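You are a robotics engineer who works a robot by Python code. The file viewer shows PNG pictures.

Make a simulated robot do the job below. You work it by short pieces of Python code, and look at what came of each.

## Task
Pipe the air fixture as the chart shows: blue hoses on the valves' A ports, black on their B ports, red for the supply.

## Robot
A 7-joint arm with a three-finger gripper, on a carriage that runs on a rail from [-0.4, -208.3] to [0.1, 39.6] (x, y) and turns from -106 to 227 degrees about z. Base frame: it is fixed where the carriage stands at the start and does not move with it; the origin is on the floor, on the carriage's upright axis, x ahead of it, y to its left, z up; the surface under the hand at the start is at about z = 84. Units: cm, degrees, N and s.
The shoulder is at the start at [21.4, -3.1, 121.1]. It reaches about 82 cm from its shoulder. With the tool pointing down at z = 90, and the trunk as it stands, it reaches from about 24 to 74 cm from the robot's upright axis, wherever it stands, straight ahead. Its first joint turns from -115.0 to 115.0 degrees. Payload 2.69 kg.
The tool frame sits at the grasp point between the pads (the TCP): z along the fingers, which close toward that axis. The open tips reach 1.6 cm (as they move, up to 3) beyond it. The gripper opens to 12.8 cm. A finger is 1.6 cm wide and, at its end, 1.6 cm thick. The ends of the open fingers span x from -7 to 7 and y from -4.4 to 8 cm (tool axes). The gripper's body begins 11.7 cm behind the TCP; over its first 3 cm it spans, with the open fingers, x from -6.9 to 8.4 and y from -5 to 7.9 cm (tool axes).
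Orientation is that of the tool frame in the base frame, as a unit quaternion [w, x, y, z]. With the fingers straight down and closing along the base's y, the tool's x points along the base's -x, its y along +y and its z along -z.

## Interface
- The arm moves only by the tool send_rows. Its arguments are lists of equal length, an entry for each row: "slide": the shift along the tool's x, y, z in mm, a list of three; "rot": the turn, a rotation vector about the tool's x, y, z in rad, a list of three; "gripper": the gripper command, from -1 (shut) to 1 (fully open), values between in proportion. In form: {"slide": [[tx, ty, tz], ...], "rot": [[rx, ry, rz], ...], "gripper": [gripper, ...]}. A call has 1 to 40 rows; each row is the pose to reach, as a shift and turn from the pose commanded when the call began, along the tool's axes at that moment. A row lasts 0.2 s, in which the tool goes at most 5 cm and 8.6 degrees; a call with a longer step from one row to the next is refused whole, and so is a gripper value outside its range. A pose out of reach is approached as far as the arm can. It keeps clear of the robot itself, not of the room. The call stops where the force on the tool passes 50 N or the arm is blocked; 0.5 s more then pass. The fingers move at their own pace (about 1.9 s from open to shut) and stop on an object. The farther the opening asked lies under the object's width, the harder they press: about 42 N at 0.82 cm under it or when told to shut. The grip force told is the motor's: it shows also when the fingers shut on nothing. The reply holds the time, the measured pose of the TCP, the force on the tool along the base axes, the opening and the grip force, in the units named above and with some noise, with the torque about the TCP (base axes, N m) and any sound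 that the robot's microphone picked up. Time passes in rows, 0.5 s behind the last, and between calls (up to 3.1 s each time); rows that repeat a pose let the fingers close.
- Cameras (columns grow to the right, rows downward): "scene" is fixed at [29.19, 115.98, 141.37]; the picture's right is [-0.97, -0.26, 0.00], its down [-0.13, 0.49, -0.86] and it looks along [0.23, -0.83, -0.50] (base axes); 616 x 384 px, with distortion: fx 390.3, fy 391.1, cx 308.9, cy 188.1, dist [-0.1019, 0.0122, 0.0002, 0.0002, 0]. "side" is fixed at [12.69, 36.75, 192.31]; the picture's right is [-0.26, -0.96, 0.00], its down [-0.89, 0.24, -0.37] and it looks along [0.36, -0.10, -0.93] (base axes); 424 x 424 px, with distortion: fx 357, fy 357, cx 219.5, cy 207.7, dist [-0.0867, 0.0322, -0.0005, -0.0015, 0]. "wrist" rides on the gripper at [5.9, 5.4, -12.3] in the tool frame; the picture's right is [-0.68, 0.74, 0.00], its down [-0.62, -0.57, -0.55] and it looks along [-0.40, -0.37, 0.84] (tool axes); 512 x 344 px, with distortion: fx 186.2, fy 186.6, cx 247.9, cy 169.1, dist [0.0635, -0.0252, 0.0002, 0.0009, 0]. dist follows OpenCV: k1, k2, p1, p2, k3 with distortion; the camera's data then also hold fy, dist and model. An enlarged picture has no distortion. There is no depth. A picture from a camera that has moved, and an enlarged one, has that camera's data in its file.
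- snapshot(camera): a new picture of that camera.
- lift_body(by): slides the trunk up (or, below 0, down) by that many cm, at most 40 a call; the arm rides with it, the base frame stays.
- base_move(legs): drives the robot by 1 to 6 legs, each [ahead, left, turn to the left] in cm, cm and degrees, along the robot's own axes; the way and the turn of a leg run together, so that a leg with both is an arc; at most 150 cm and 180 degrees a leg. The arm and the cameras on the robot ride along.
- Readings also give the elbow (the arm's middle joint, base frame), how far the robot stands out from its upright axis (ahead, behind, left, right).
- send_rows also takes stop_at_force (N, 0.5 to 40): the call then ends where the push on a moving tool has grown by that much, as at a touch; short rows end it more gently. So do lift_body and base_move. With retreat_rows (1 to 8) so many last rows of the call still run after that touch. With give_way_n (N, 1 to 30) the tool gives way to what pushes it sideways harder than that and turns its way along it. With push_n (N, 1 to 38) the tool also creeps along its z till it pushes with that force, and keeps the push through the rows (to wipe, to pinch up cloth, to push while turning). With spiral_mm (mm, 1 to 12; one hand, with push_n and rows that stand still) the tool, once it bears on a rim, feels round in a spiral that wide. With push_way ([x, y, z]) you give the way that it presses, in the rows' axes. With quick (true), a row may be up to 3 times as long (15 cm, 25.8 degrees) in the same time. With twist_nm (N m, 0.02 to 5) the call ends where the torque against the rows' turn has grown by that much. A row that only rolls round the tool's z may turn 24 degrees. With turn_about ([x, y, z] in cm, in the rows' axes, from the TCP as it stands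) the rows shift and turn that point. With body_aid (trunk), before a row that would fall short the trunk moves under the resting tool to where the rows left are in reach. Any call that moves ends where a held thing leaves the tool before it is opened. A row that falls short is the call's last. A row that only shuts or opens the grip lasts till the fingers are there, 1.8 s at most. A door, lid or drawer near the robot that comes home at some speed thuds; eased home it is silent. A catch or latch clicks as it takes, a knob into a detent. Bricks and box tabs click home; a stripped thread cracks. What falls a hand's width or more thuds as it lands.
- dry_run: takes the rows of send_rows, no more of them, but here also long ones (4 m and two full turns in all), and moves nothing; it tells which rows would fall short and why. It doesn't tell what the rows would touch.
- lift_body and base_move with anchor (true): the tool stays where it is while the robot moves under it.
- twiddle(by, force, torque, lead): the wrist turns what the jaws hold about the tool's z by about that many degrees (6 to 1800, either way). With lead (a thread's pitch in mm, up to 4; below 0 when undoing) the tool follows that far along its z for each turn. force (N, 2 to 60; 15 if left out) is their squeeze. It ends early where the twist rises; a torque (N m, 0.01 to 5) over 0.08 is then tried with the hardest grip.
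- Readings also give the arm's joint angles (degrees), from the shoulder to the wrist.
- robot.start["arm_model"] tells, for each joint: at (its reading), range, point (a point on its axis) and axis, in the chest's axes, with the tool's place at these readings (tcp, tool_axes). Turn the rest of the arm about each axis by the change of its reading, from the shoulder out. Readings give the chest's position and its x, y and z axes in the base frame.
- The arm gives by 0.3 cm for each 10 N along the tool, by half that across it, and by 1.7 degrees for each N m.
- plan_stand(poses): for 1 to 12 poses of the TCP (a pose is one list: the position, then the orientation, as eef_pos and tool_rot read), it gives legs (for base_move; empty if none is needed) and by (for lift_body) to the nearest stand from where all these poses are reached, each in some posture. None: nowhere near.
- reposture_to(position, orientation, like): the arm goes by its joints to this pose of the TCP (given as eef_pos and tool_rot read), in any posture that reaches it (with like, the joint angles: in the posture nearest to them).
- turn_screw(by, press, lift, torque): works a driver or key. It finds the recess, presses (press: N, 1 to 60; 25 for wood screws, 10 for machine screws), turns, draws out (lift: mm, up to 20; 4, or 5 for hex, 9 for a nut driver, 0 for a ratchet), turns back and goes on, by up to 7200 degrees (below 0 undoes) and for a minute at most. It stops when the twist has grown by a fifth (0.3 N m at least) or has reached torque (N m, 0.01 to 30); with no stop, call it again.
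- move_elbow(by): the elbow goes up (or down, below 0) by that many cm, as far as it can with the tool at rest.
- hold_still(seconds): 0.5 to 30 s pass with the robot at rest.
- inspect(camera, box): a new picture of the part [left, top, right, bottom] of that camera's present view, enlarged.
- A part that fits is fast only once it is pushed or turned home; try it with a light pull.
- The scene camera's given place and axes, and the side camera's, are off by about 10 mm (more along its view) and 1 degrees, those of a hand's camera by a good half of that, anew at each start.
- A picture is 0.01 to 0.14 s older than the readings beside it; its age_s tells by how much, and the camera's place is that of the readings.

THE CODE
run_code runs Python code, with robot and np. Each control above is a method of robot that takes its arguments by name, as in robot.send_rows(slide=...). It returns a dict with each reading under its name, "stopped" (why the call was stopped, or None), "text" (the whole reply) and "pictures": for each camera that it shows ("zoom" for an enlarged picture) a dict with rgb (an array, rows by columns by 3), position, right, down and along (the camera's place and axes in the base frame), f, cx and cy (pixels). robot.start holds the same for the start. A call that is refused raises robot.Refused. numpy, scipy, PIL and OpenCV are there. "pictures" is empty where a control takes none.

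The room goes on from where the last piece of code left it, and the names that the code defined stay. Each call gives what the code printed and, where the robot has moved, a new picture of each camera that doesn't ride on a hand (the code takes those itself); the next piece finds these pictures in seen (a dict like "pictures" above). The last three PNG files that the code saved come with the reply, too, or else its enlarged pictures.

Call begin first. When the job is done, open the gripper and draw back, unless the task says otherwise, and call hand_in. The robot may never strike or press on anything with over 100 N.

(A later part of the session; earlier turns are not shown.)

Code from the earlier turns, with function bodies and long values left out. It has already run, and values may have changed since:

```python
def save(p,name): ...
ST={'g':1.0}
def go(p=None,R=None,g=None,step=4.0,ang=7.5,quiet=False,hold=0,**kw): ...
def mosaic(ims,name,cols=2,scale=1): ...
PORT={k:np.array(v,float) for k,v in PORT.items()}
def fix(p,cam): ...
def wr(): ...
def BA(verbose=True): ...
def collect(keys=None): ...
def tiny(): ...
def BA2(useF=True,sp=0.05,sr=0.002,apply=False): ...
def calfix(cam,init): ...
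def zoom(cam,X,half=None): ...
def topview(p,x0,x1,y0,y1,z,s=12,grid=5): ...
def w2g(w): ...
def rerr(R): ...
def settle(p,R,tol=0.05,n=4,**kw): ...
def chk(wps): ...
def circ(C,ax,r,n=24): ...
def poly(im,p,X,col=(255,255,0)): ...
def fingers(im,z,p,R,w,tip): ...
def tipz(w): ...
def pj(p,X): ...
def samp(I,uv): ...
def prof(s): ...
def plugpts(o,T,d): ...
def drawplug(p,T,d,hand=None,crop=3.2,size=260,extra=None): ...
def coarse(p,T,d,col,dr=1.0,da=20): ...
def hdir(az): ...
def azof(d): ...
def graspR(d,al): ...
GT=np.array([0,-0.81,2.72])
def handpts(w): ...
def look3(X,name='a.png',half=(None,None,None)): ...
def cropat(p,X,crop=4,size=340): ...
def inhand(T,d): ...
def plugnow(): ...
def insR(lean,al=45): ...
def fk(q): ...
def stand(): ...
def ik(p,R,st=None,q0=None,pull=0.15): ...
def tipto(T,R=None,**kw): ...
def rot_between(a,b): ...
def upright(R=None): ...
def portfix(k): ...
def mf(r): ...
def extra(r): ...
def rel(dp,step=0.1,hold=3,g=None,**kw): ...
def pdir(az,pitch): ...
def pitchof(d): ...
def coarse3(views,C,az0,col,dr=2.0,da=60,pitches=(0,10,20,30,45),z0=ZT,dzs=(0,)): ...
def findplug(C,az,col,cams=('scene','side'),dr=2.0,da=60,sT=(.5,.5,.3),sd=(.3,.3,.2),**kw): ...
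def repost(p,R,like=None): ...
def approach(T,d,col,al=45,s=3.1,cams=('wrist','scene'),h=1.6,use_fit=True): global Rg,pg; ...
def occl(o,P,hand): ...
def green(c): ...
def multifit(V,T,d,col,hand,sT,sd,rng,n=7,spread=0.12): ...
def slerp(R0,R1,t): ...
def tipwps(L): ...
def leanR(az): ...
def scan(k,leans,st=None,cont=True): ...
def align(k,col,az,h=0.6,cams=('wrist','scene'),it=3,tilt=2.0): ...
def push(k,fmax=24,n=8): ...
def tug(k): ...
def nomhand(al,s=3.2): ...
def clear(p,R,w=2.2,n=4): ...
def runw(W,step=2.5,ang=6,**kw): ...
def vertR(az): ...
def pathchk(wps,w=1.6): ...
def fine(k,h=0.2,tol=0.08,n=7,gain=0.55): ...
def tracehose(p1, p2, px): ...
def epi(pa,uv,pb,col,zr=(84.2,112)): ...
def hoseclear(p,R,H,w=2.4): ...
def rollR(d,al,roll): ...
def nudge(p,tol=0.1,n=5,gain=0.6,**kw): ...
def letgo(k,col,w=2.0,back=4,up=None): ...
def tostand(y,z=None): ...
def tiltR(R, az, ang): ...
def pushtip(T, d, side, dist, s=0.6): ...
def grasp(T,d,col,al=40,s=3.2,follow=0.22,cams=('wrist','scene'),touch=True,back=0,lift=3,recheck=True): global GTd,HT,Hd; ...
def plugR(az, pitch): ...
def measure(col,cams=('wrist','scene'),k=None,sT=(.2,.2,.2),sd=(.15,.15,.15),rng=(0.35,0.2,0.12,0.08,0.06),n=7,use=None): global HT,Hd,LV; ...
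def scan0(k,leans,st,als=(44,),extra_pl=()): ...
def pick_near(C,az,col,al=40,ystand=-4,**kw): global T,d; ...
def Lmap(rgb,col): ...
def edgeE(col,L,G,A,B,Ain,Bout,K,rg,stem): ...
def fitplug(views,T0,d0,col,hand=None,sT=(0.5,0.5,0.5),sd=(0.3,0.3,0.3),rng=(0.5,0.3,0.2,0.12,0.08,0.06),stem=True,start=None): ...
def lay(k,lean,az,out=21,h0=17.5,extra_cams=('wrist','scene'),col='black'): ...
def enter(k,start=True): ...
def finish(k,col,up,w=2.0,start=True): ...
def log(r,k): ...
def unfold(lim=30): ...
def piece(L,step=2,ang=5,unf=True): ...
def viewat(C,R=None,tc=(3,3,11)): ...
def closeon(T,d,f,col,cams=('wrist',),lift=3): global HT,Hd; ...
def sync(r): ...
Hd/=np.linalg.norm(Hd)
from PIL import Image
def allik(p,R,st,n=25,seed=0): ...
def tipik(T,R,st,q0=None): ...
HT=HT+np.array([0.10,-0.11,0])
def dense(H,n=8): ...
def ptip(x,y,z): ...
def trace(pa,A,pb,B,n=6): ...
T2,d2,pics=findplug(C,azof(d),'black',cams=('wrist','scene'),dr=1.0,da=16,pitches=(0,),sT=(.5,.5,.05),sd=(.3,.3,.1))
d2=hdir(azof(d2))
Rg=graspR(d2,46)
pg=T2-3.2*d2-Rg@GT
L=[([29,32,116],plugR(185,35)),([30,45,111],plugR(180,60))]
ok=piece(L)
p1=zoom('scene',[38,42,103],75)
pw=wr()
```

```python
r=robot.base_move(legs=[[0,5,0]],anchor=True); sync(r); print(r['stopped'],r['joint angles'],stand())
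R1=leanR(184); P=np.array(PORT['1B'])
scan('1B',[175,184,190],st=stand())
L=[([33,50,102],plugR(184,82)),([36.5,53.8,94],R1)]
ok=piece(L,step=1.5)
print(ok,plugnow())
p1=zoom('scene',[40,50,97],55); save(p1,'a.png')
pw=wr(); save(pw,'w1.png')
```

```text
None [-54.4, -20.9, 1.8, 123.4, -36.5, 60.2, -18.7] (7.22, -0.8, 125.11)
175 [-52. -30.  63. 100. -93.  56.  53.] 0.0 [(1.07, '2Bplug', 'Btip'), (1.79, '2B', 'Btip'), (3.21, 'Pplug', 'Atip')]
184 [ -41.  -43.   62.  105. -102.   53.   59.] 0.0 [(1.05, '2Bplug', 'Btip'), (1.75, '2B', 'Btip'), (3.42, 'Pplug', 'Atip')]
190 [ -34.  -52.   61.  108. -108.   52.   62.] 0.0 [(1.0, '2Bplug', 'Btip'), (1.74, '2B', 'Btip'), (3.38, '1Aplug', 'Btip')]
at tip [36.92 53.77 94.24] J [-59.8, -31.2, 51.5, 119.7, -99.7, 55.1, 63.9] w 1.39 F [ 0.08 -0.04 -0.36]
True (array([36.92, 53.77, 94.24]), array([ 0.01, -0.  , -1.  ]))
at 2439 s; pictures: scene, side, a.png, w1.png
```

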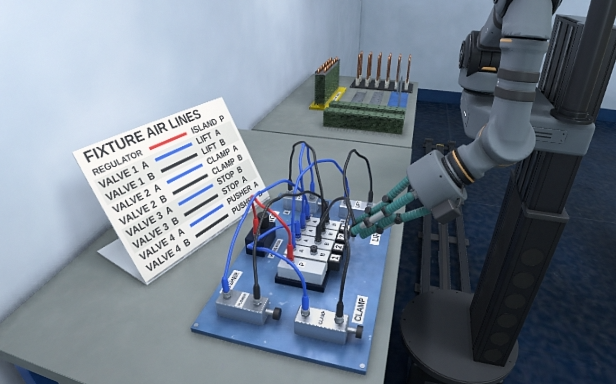

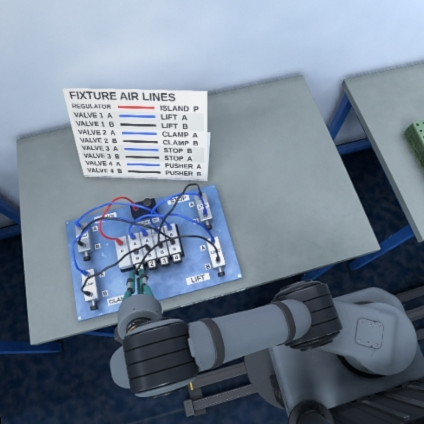

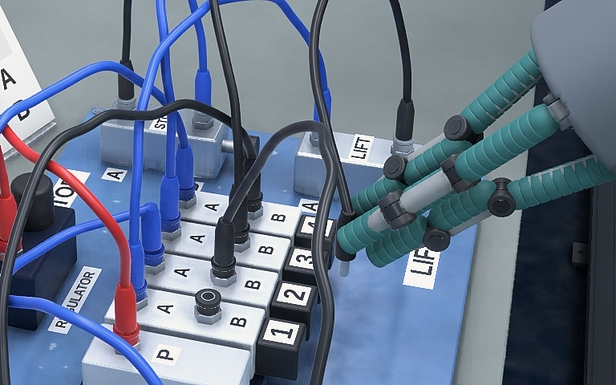

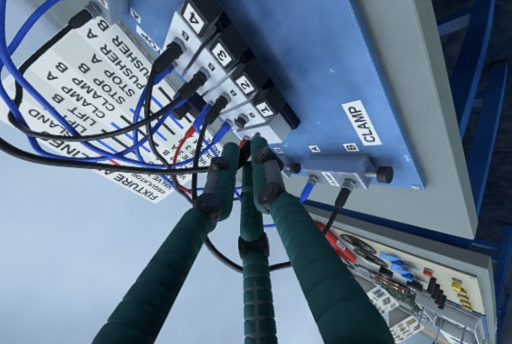

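```python
pt=P+[0,0.1,2.2]-R1@HT
print(clear(pt,R1,1.6))
r=go(pt,R1,step=0.6,stop_at_force=5,hold=2)
a=measure('black',cams=('wrist','scene'),k='1B',sT=(0.3,0.3,0.3))
mosaic(a,'ov.png',cols=2,scale=2)
p1=zoom('scene',[42,50,97],55); save(p1,'a.png')
```

```text
[(2.01, '2Bplug', 'Btip'), (3.35, '1B', 'Ctip'), (4.04, 'Pplug', 'Atip'), (4.2, '1Aplug', 'Btip')]
pos [41.88 54.21 97.71] F [-0.8 -0.3  0.3] T [-0.01 -0.01  0.01] w 1.39 gf 41.6 stop None J [ -52.5  -28.    54.8  112.9 -105.9   52.5   60. ]
   | mean force: [0.03, 0.15, -0.56] | joints allow a turn about the tool's z of: [190.0, -230.0]
plug [-0.3   0.28  1.97] [-0.  0. -1.] n [17, 28] q 28.5 hand [-0.07  1.52  4.96] [0.01 0.73 0.68]  portseen [-0.05  0.03 -0.05] s=0.85
at 2448 s; pictures: scene, side, ov.png, a.png
```

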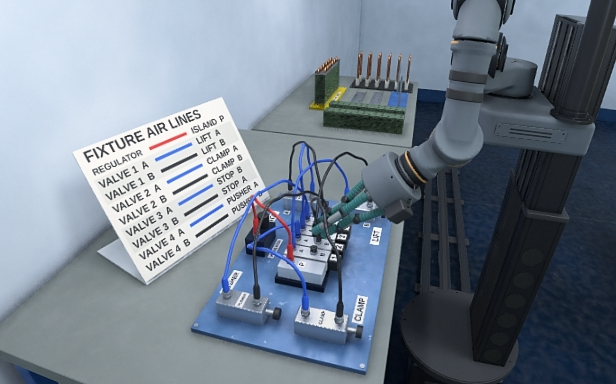

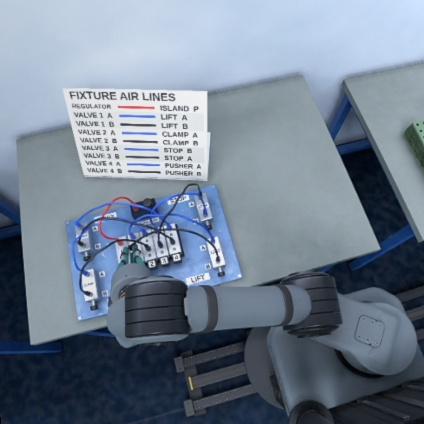

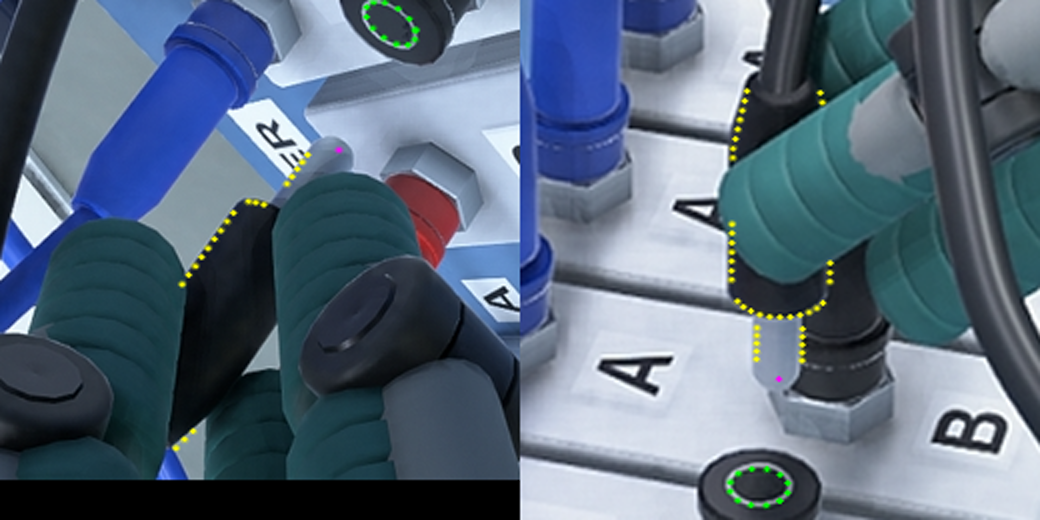

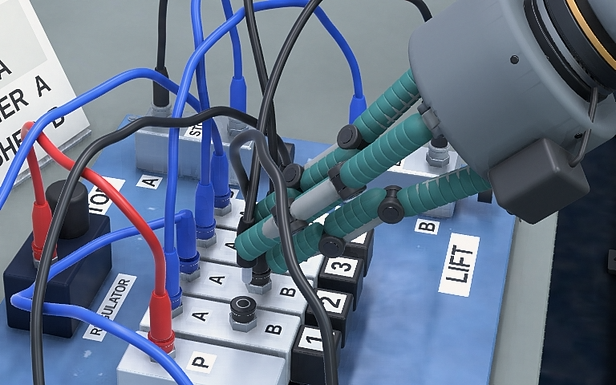

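```python
a=align('1B','black',184,cams=('wrist','scene'),it=3)
mosaic(a,'ov.png',cols=2,scale=2)
```

```text
plug [-0.05 -0.05  0.55] [-0.   -0.03 -1.  ] n [21, 29] q 29.2 hand [0.01 1.51 4.93] [0.03 0.73 0.68]  portseen [0.   0.04 0.03] s=0.87
lean -176 alpha 47 [(0.71, '1B', 'Ctip'), (0.89, '2Bplug', 'Btip'), (1.32, 'isl', 'Ctip'), (1.64, '2B', 'Btip')] F [-0.13 -0.11  0.29]
at 2455 s; pictures: scene, side, ov.png
```

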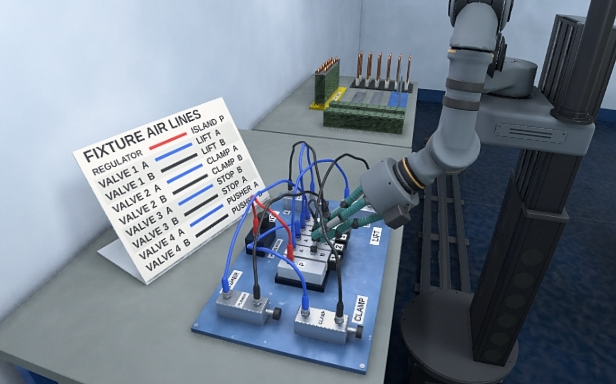

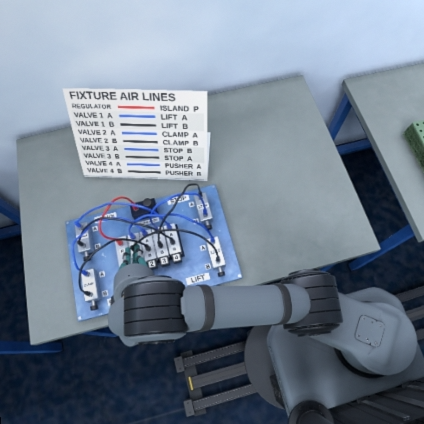

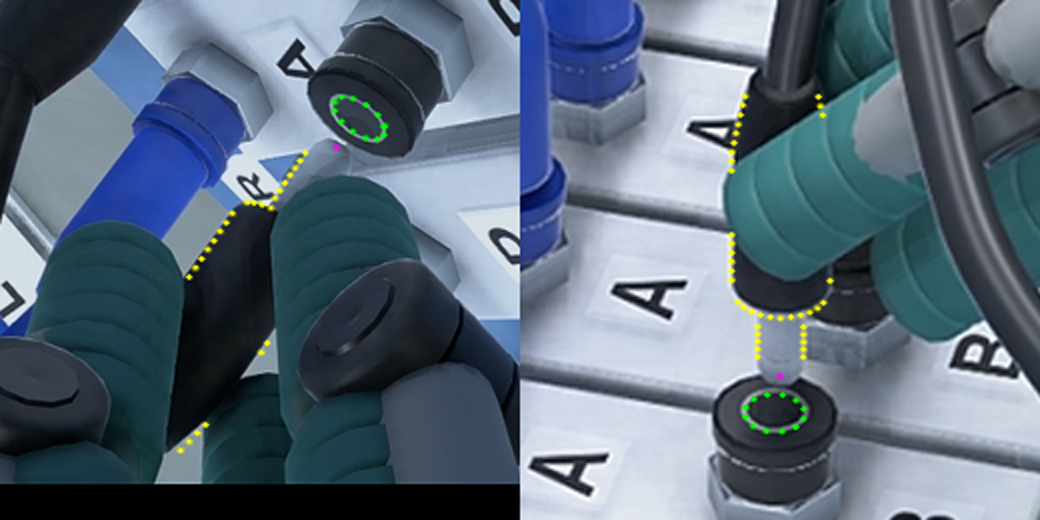

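```python
ok=finish('1B','black',[-7,-0.5,1],w=2.0)
print(ok, ST['p'])
p1=zoom('scene',[42,50,97],55); save(p1,'a.png')
```

```text
fine 4 [-0.02 -0.06  0.11] [ 0.19  0.3  -0.17]
tip [-0.05  0.04 -0.13] F [-0.4 -0.1 -0.2] w 1.43 
tip [-0.11 -0.04 -0.22] F [ 0.3 -1.7  1. ] w 1.43 
tip [ 0.01 -0.06 -0.26] F [-0.7 -1.2  2.7] w 1.43 
tip [-0.04 -0.01 -0.25] F [0.7 0.6 4.3] w 1.43 
tip [-0.03  0.07 -0.64] F [-0.6  0.2  3.5] w 1.43 
tip [-0.03 -0.03 -0.73] F [ 1.  -0.6  7.8] w 1.43 
tip [-0.18 -0.06 -0.93] F [-0.8 -0.2 12.8] w 1.43 
tip [-0.02 -0.13 -1.24] F [ 0.9  0.7 12. ] w 1.43 heard: snap
tip [-0.01 -0.09 -1.33] F [-0.2  3.2 -7.7] w 1.41 
holds
open F [ 0.05 -0.1  -0.08] back F [ 0.15 -0.11  0.19] 
up F [ 0.08 -0.11  0.28] 
True [32.25 53.05 99.35]
at 2486 s; pictures: scene, side, a.png
```

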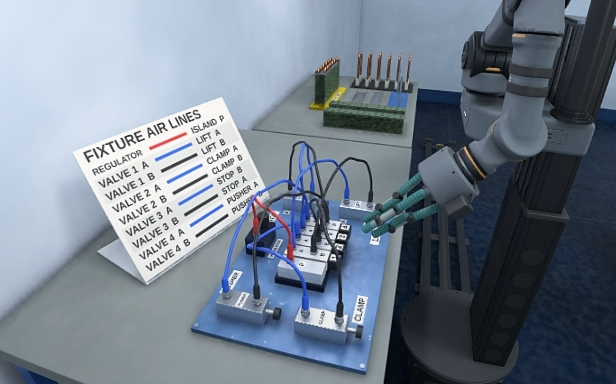

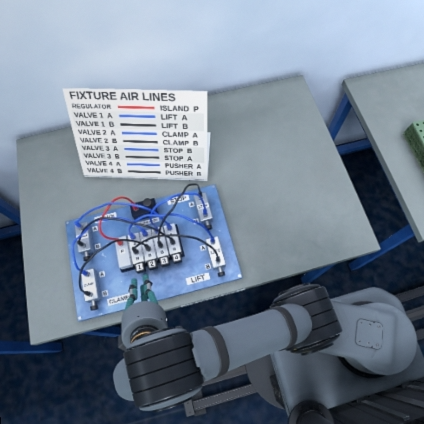

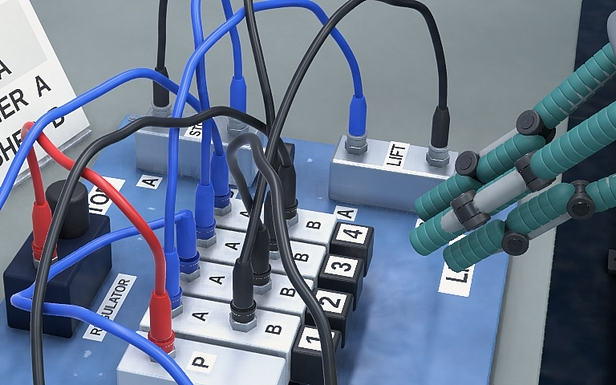

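```python
W=[(np.array([31,51,112.]),ST['R']),(np.array([36,44,120.]),vertR(180)),(np.array([40,12,122.]),vertR(170))]
if pathchk(W,2.0):
    runw(W,step=3,ang=6)
robot.hold_still(seconds=3)
ims=[]
for k_ in ['1A','2A','3A','4A','P','REG','1B','2B','3B','4B','LIA','LIB','STA','STB','CLA','CLB','PUA','PUB']:
    X_=np.array(PORT[k_])+[0,0,1.0]
    pp_=zoom('scene',X_,16)
    im=Image.fromarray(cropat(pp_,X_,3.0,200).copy())
    from PIL import ImageDraw
    ImageDraw.Draw(im).text((4,4),k_,fill=(255,255,0)); ims.append(np.array(im))
mosaic(ims,'ends.png',cols=6)
ps=zoom('side',[47,50,95],92); save(ps,'b.png')
pc=zoom('scene',[72,45,97],100); save(pc,'a.png')
```

```text
[(9.0, 'table', 'Ctip'), (10.37, 'isl', 'Ctip'), (10.45, '2Bplug', 'Btip'), (11.84, '1Bplug', 'Atip')] every row is in reach
at [40.1, 11.94, 121.59] err 0.43 0.4 J [-2.4, -10.6, -15.8, 124.7, -24.1, 84.1, -91.7] w 1.99 F [ 0.19 -0.12  0.52]
at 2496 s; pictures: scene, side, ends.png, b.png, a.png
```

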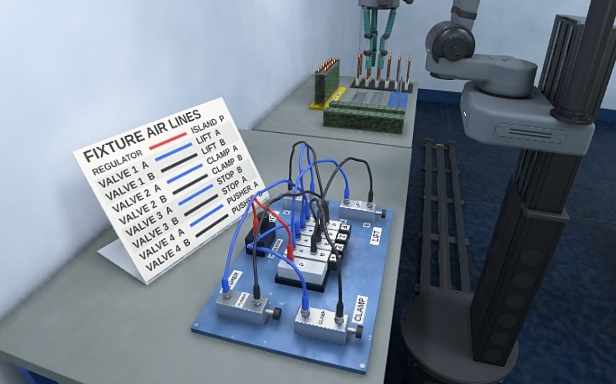

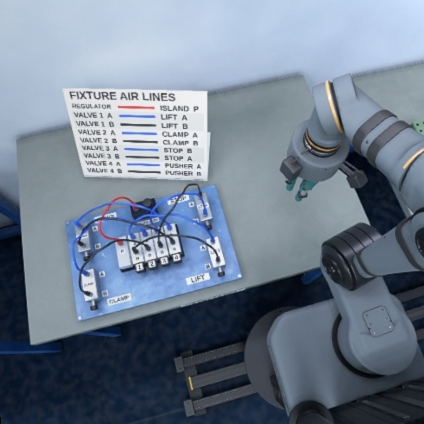

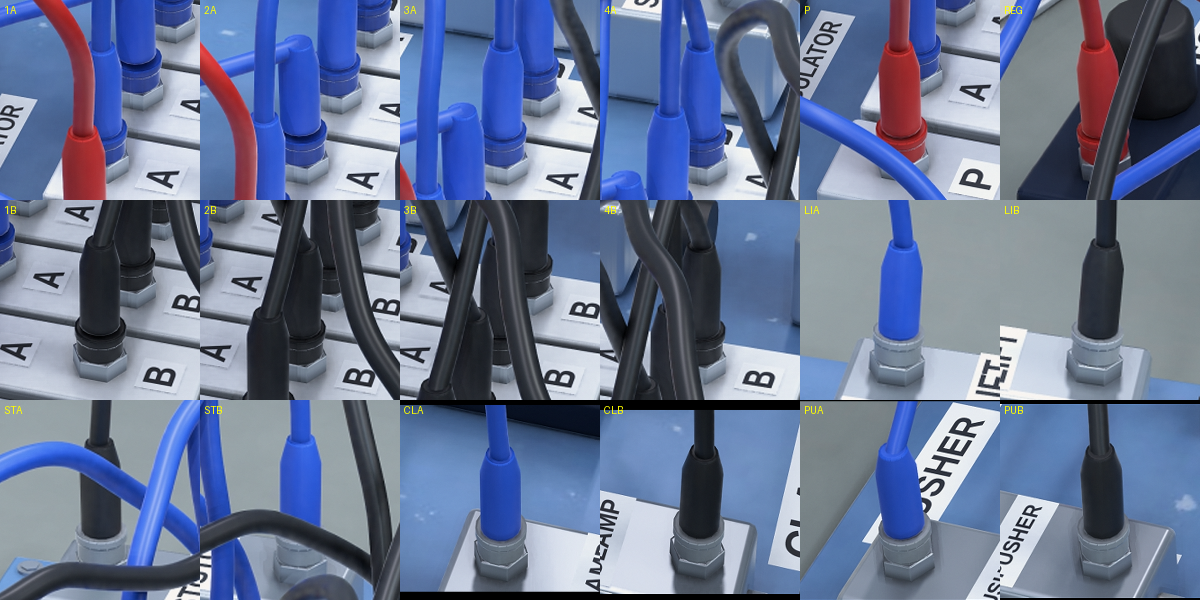

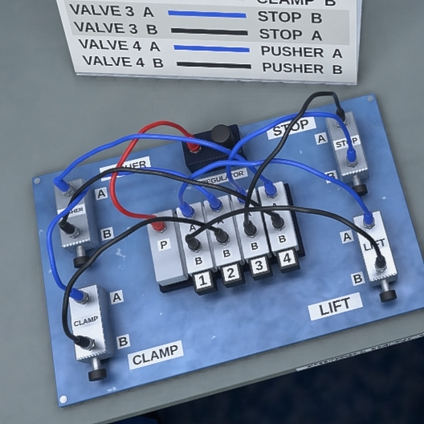

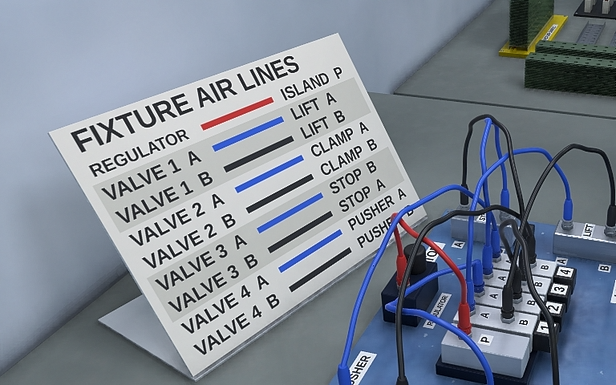

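```python
ims=[]
for k_ in ['2A','1B','3A','P']:
    X_=np.array(PORT[k_])+[0,0,1.0]
    pp_=zoom('scene',X_,12)
    im=Image.fromarray(cropat(pp_,X_,2.6,400).copy()); ImageDraw.Draw(im).text((4,4),k_,fill=(255,255,0)); ims.append(np.array(im))
mosaic(ims,'ends.png',cols=4)
pc=zoom('scene',[53,55,94],40); save(pc,'a.png')
ps=zoom('side',[53,56,94],42); save(ps,'b.png')
```

```text
at 2496 s; pictures: ends.png, a.png, b.png
```

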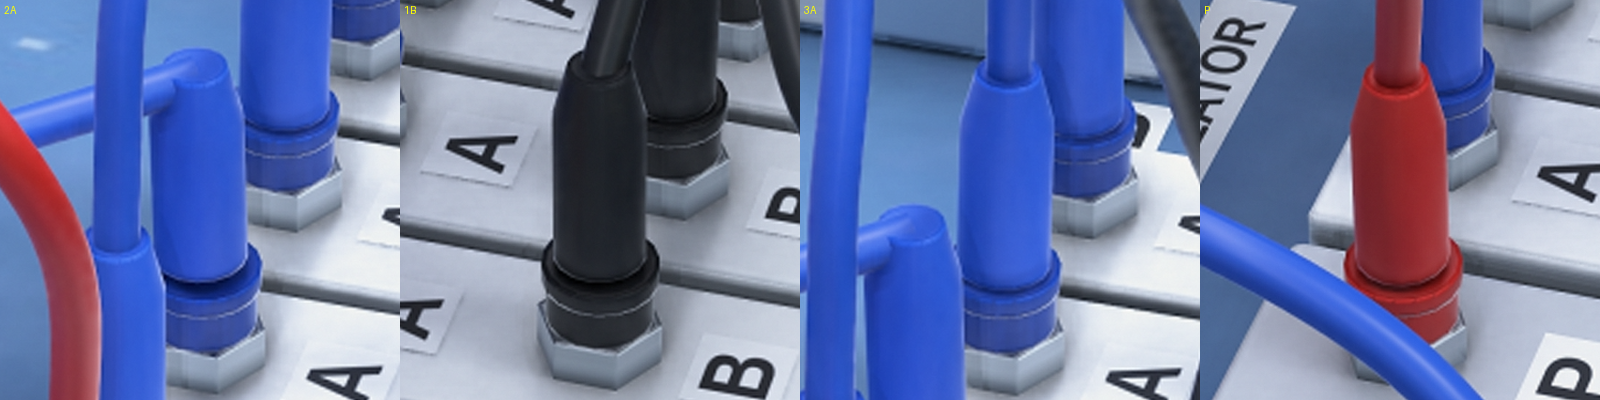

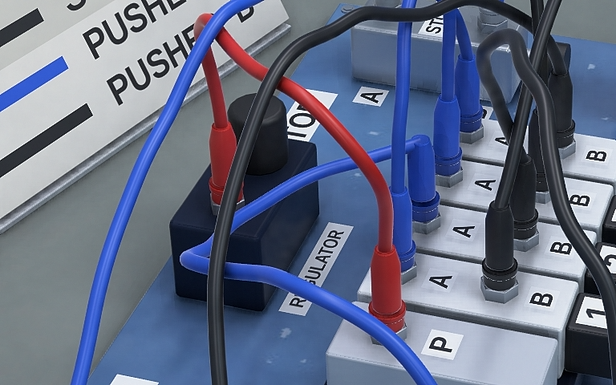

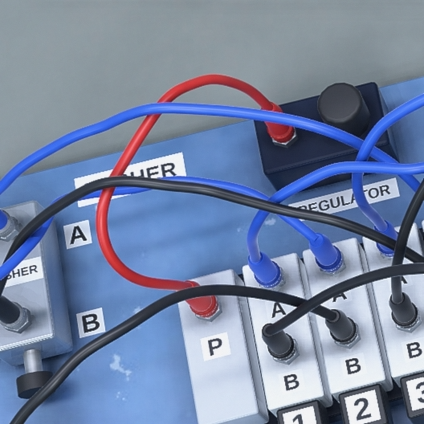

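```python
r=go(np.array([40,6,126.]),ST['R'],g=1,hold=10)
s0=robot.start['pictures']
n1=robot.snapshot(camera='scene')['pictures']['scene']['rgb']; n2=robot.snapshot(camera='side')['pictures']['side']['rgb']
Image.fromarray(np.concatenate([s0['scene']['rgb'],n1],1)).save('cmp1.png')
Image.fromarray(np.concatenate([s0['side']['rgb'],n2],1)).save('cmp2.png')
print(r['width'])
```

```text
pos [ 40.18   6.15 125.89] F [0.8 0.7 0.5] T [-0.03  0.02  0.01] w 12.74 gf 0.1 stop None J [   7.9  -12.2  -17.   114.9  -29.8   98.3 -106.1]
   | mean force: [-0.03, -0.28, 0.11] | joints allow a turn about the tool's z of: [310.0, -80.0]
12.74
at 2499 s; pictures: scene, side, cmp1.png, cmp2.png
```

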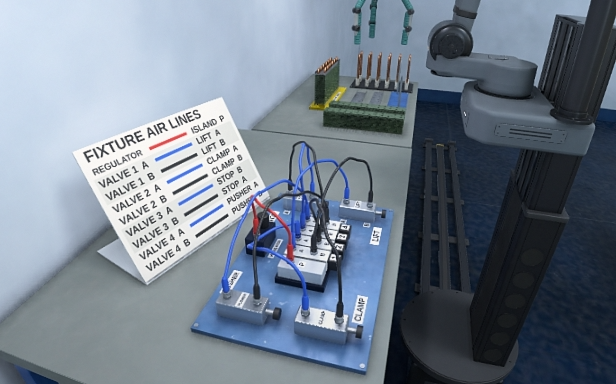

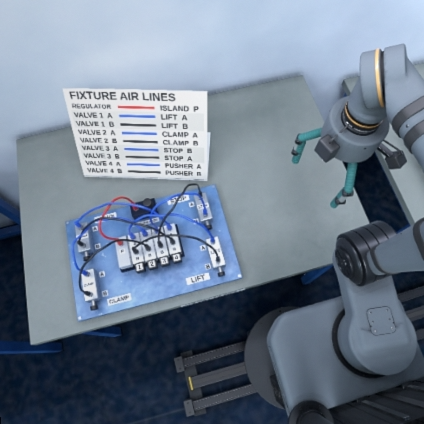

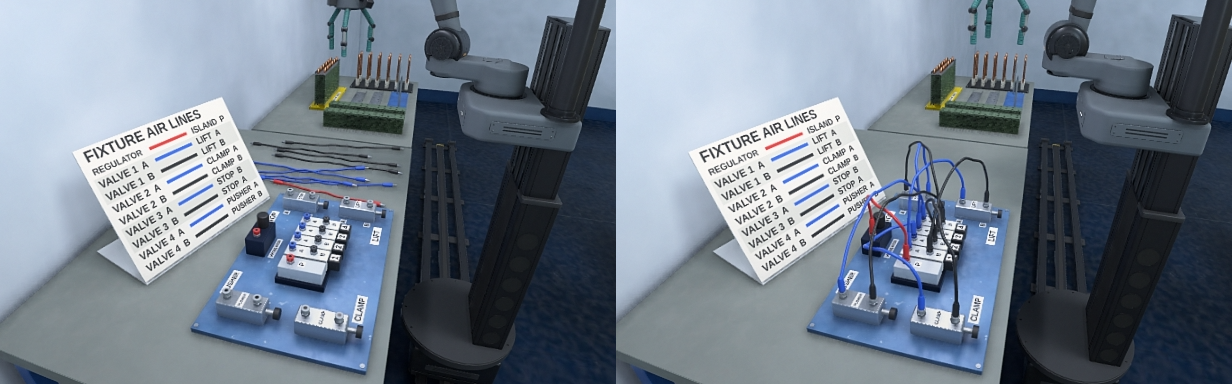

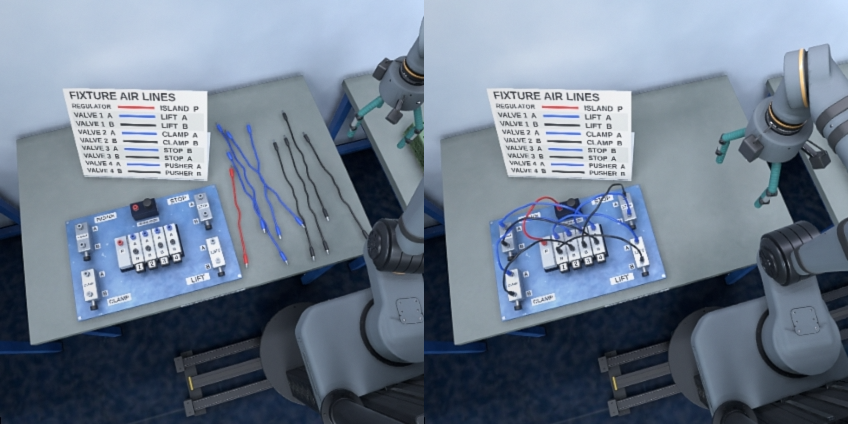

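Request:
hand_in()

```text
Handed in.
```

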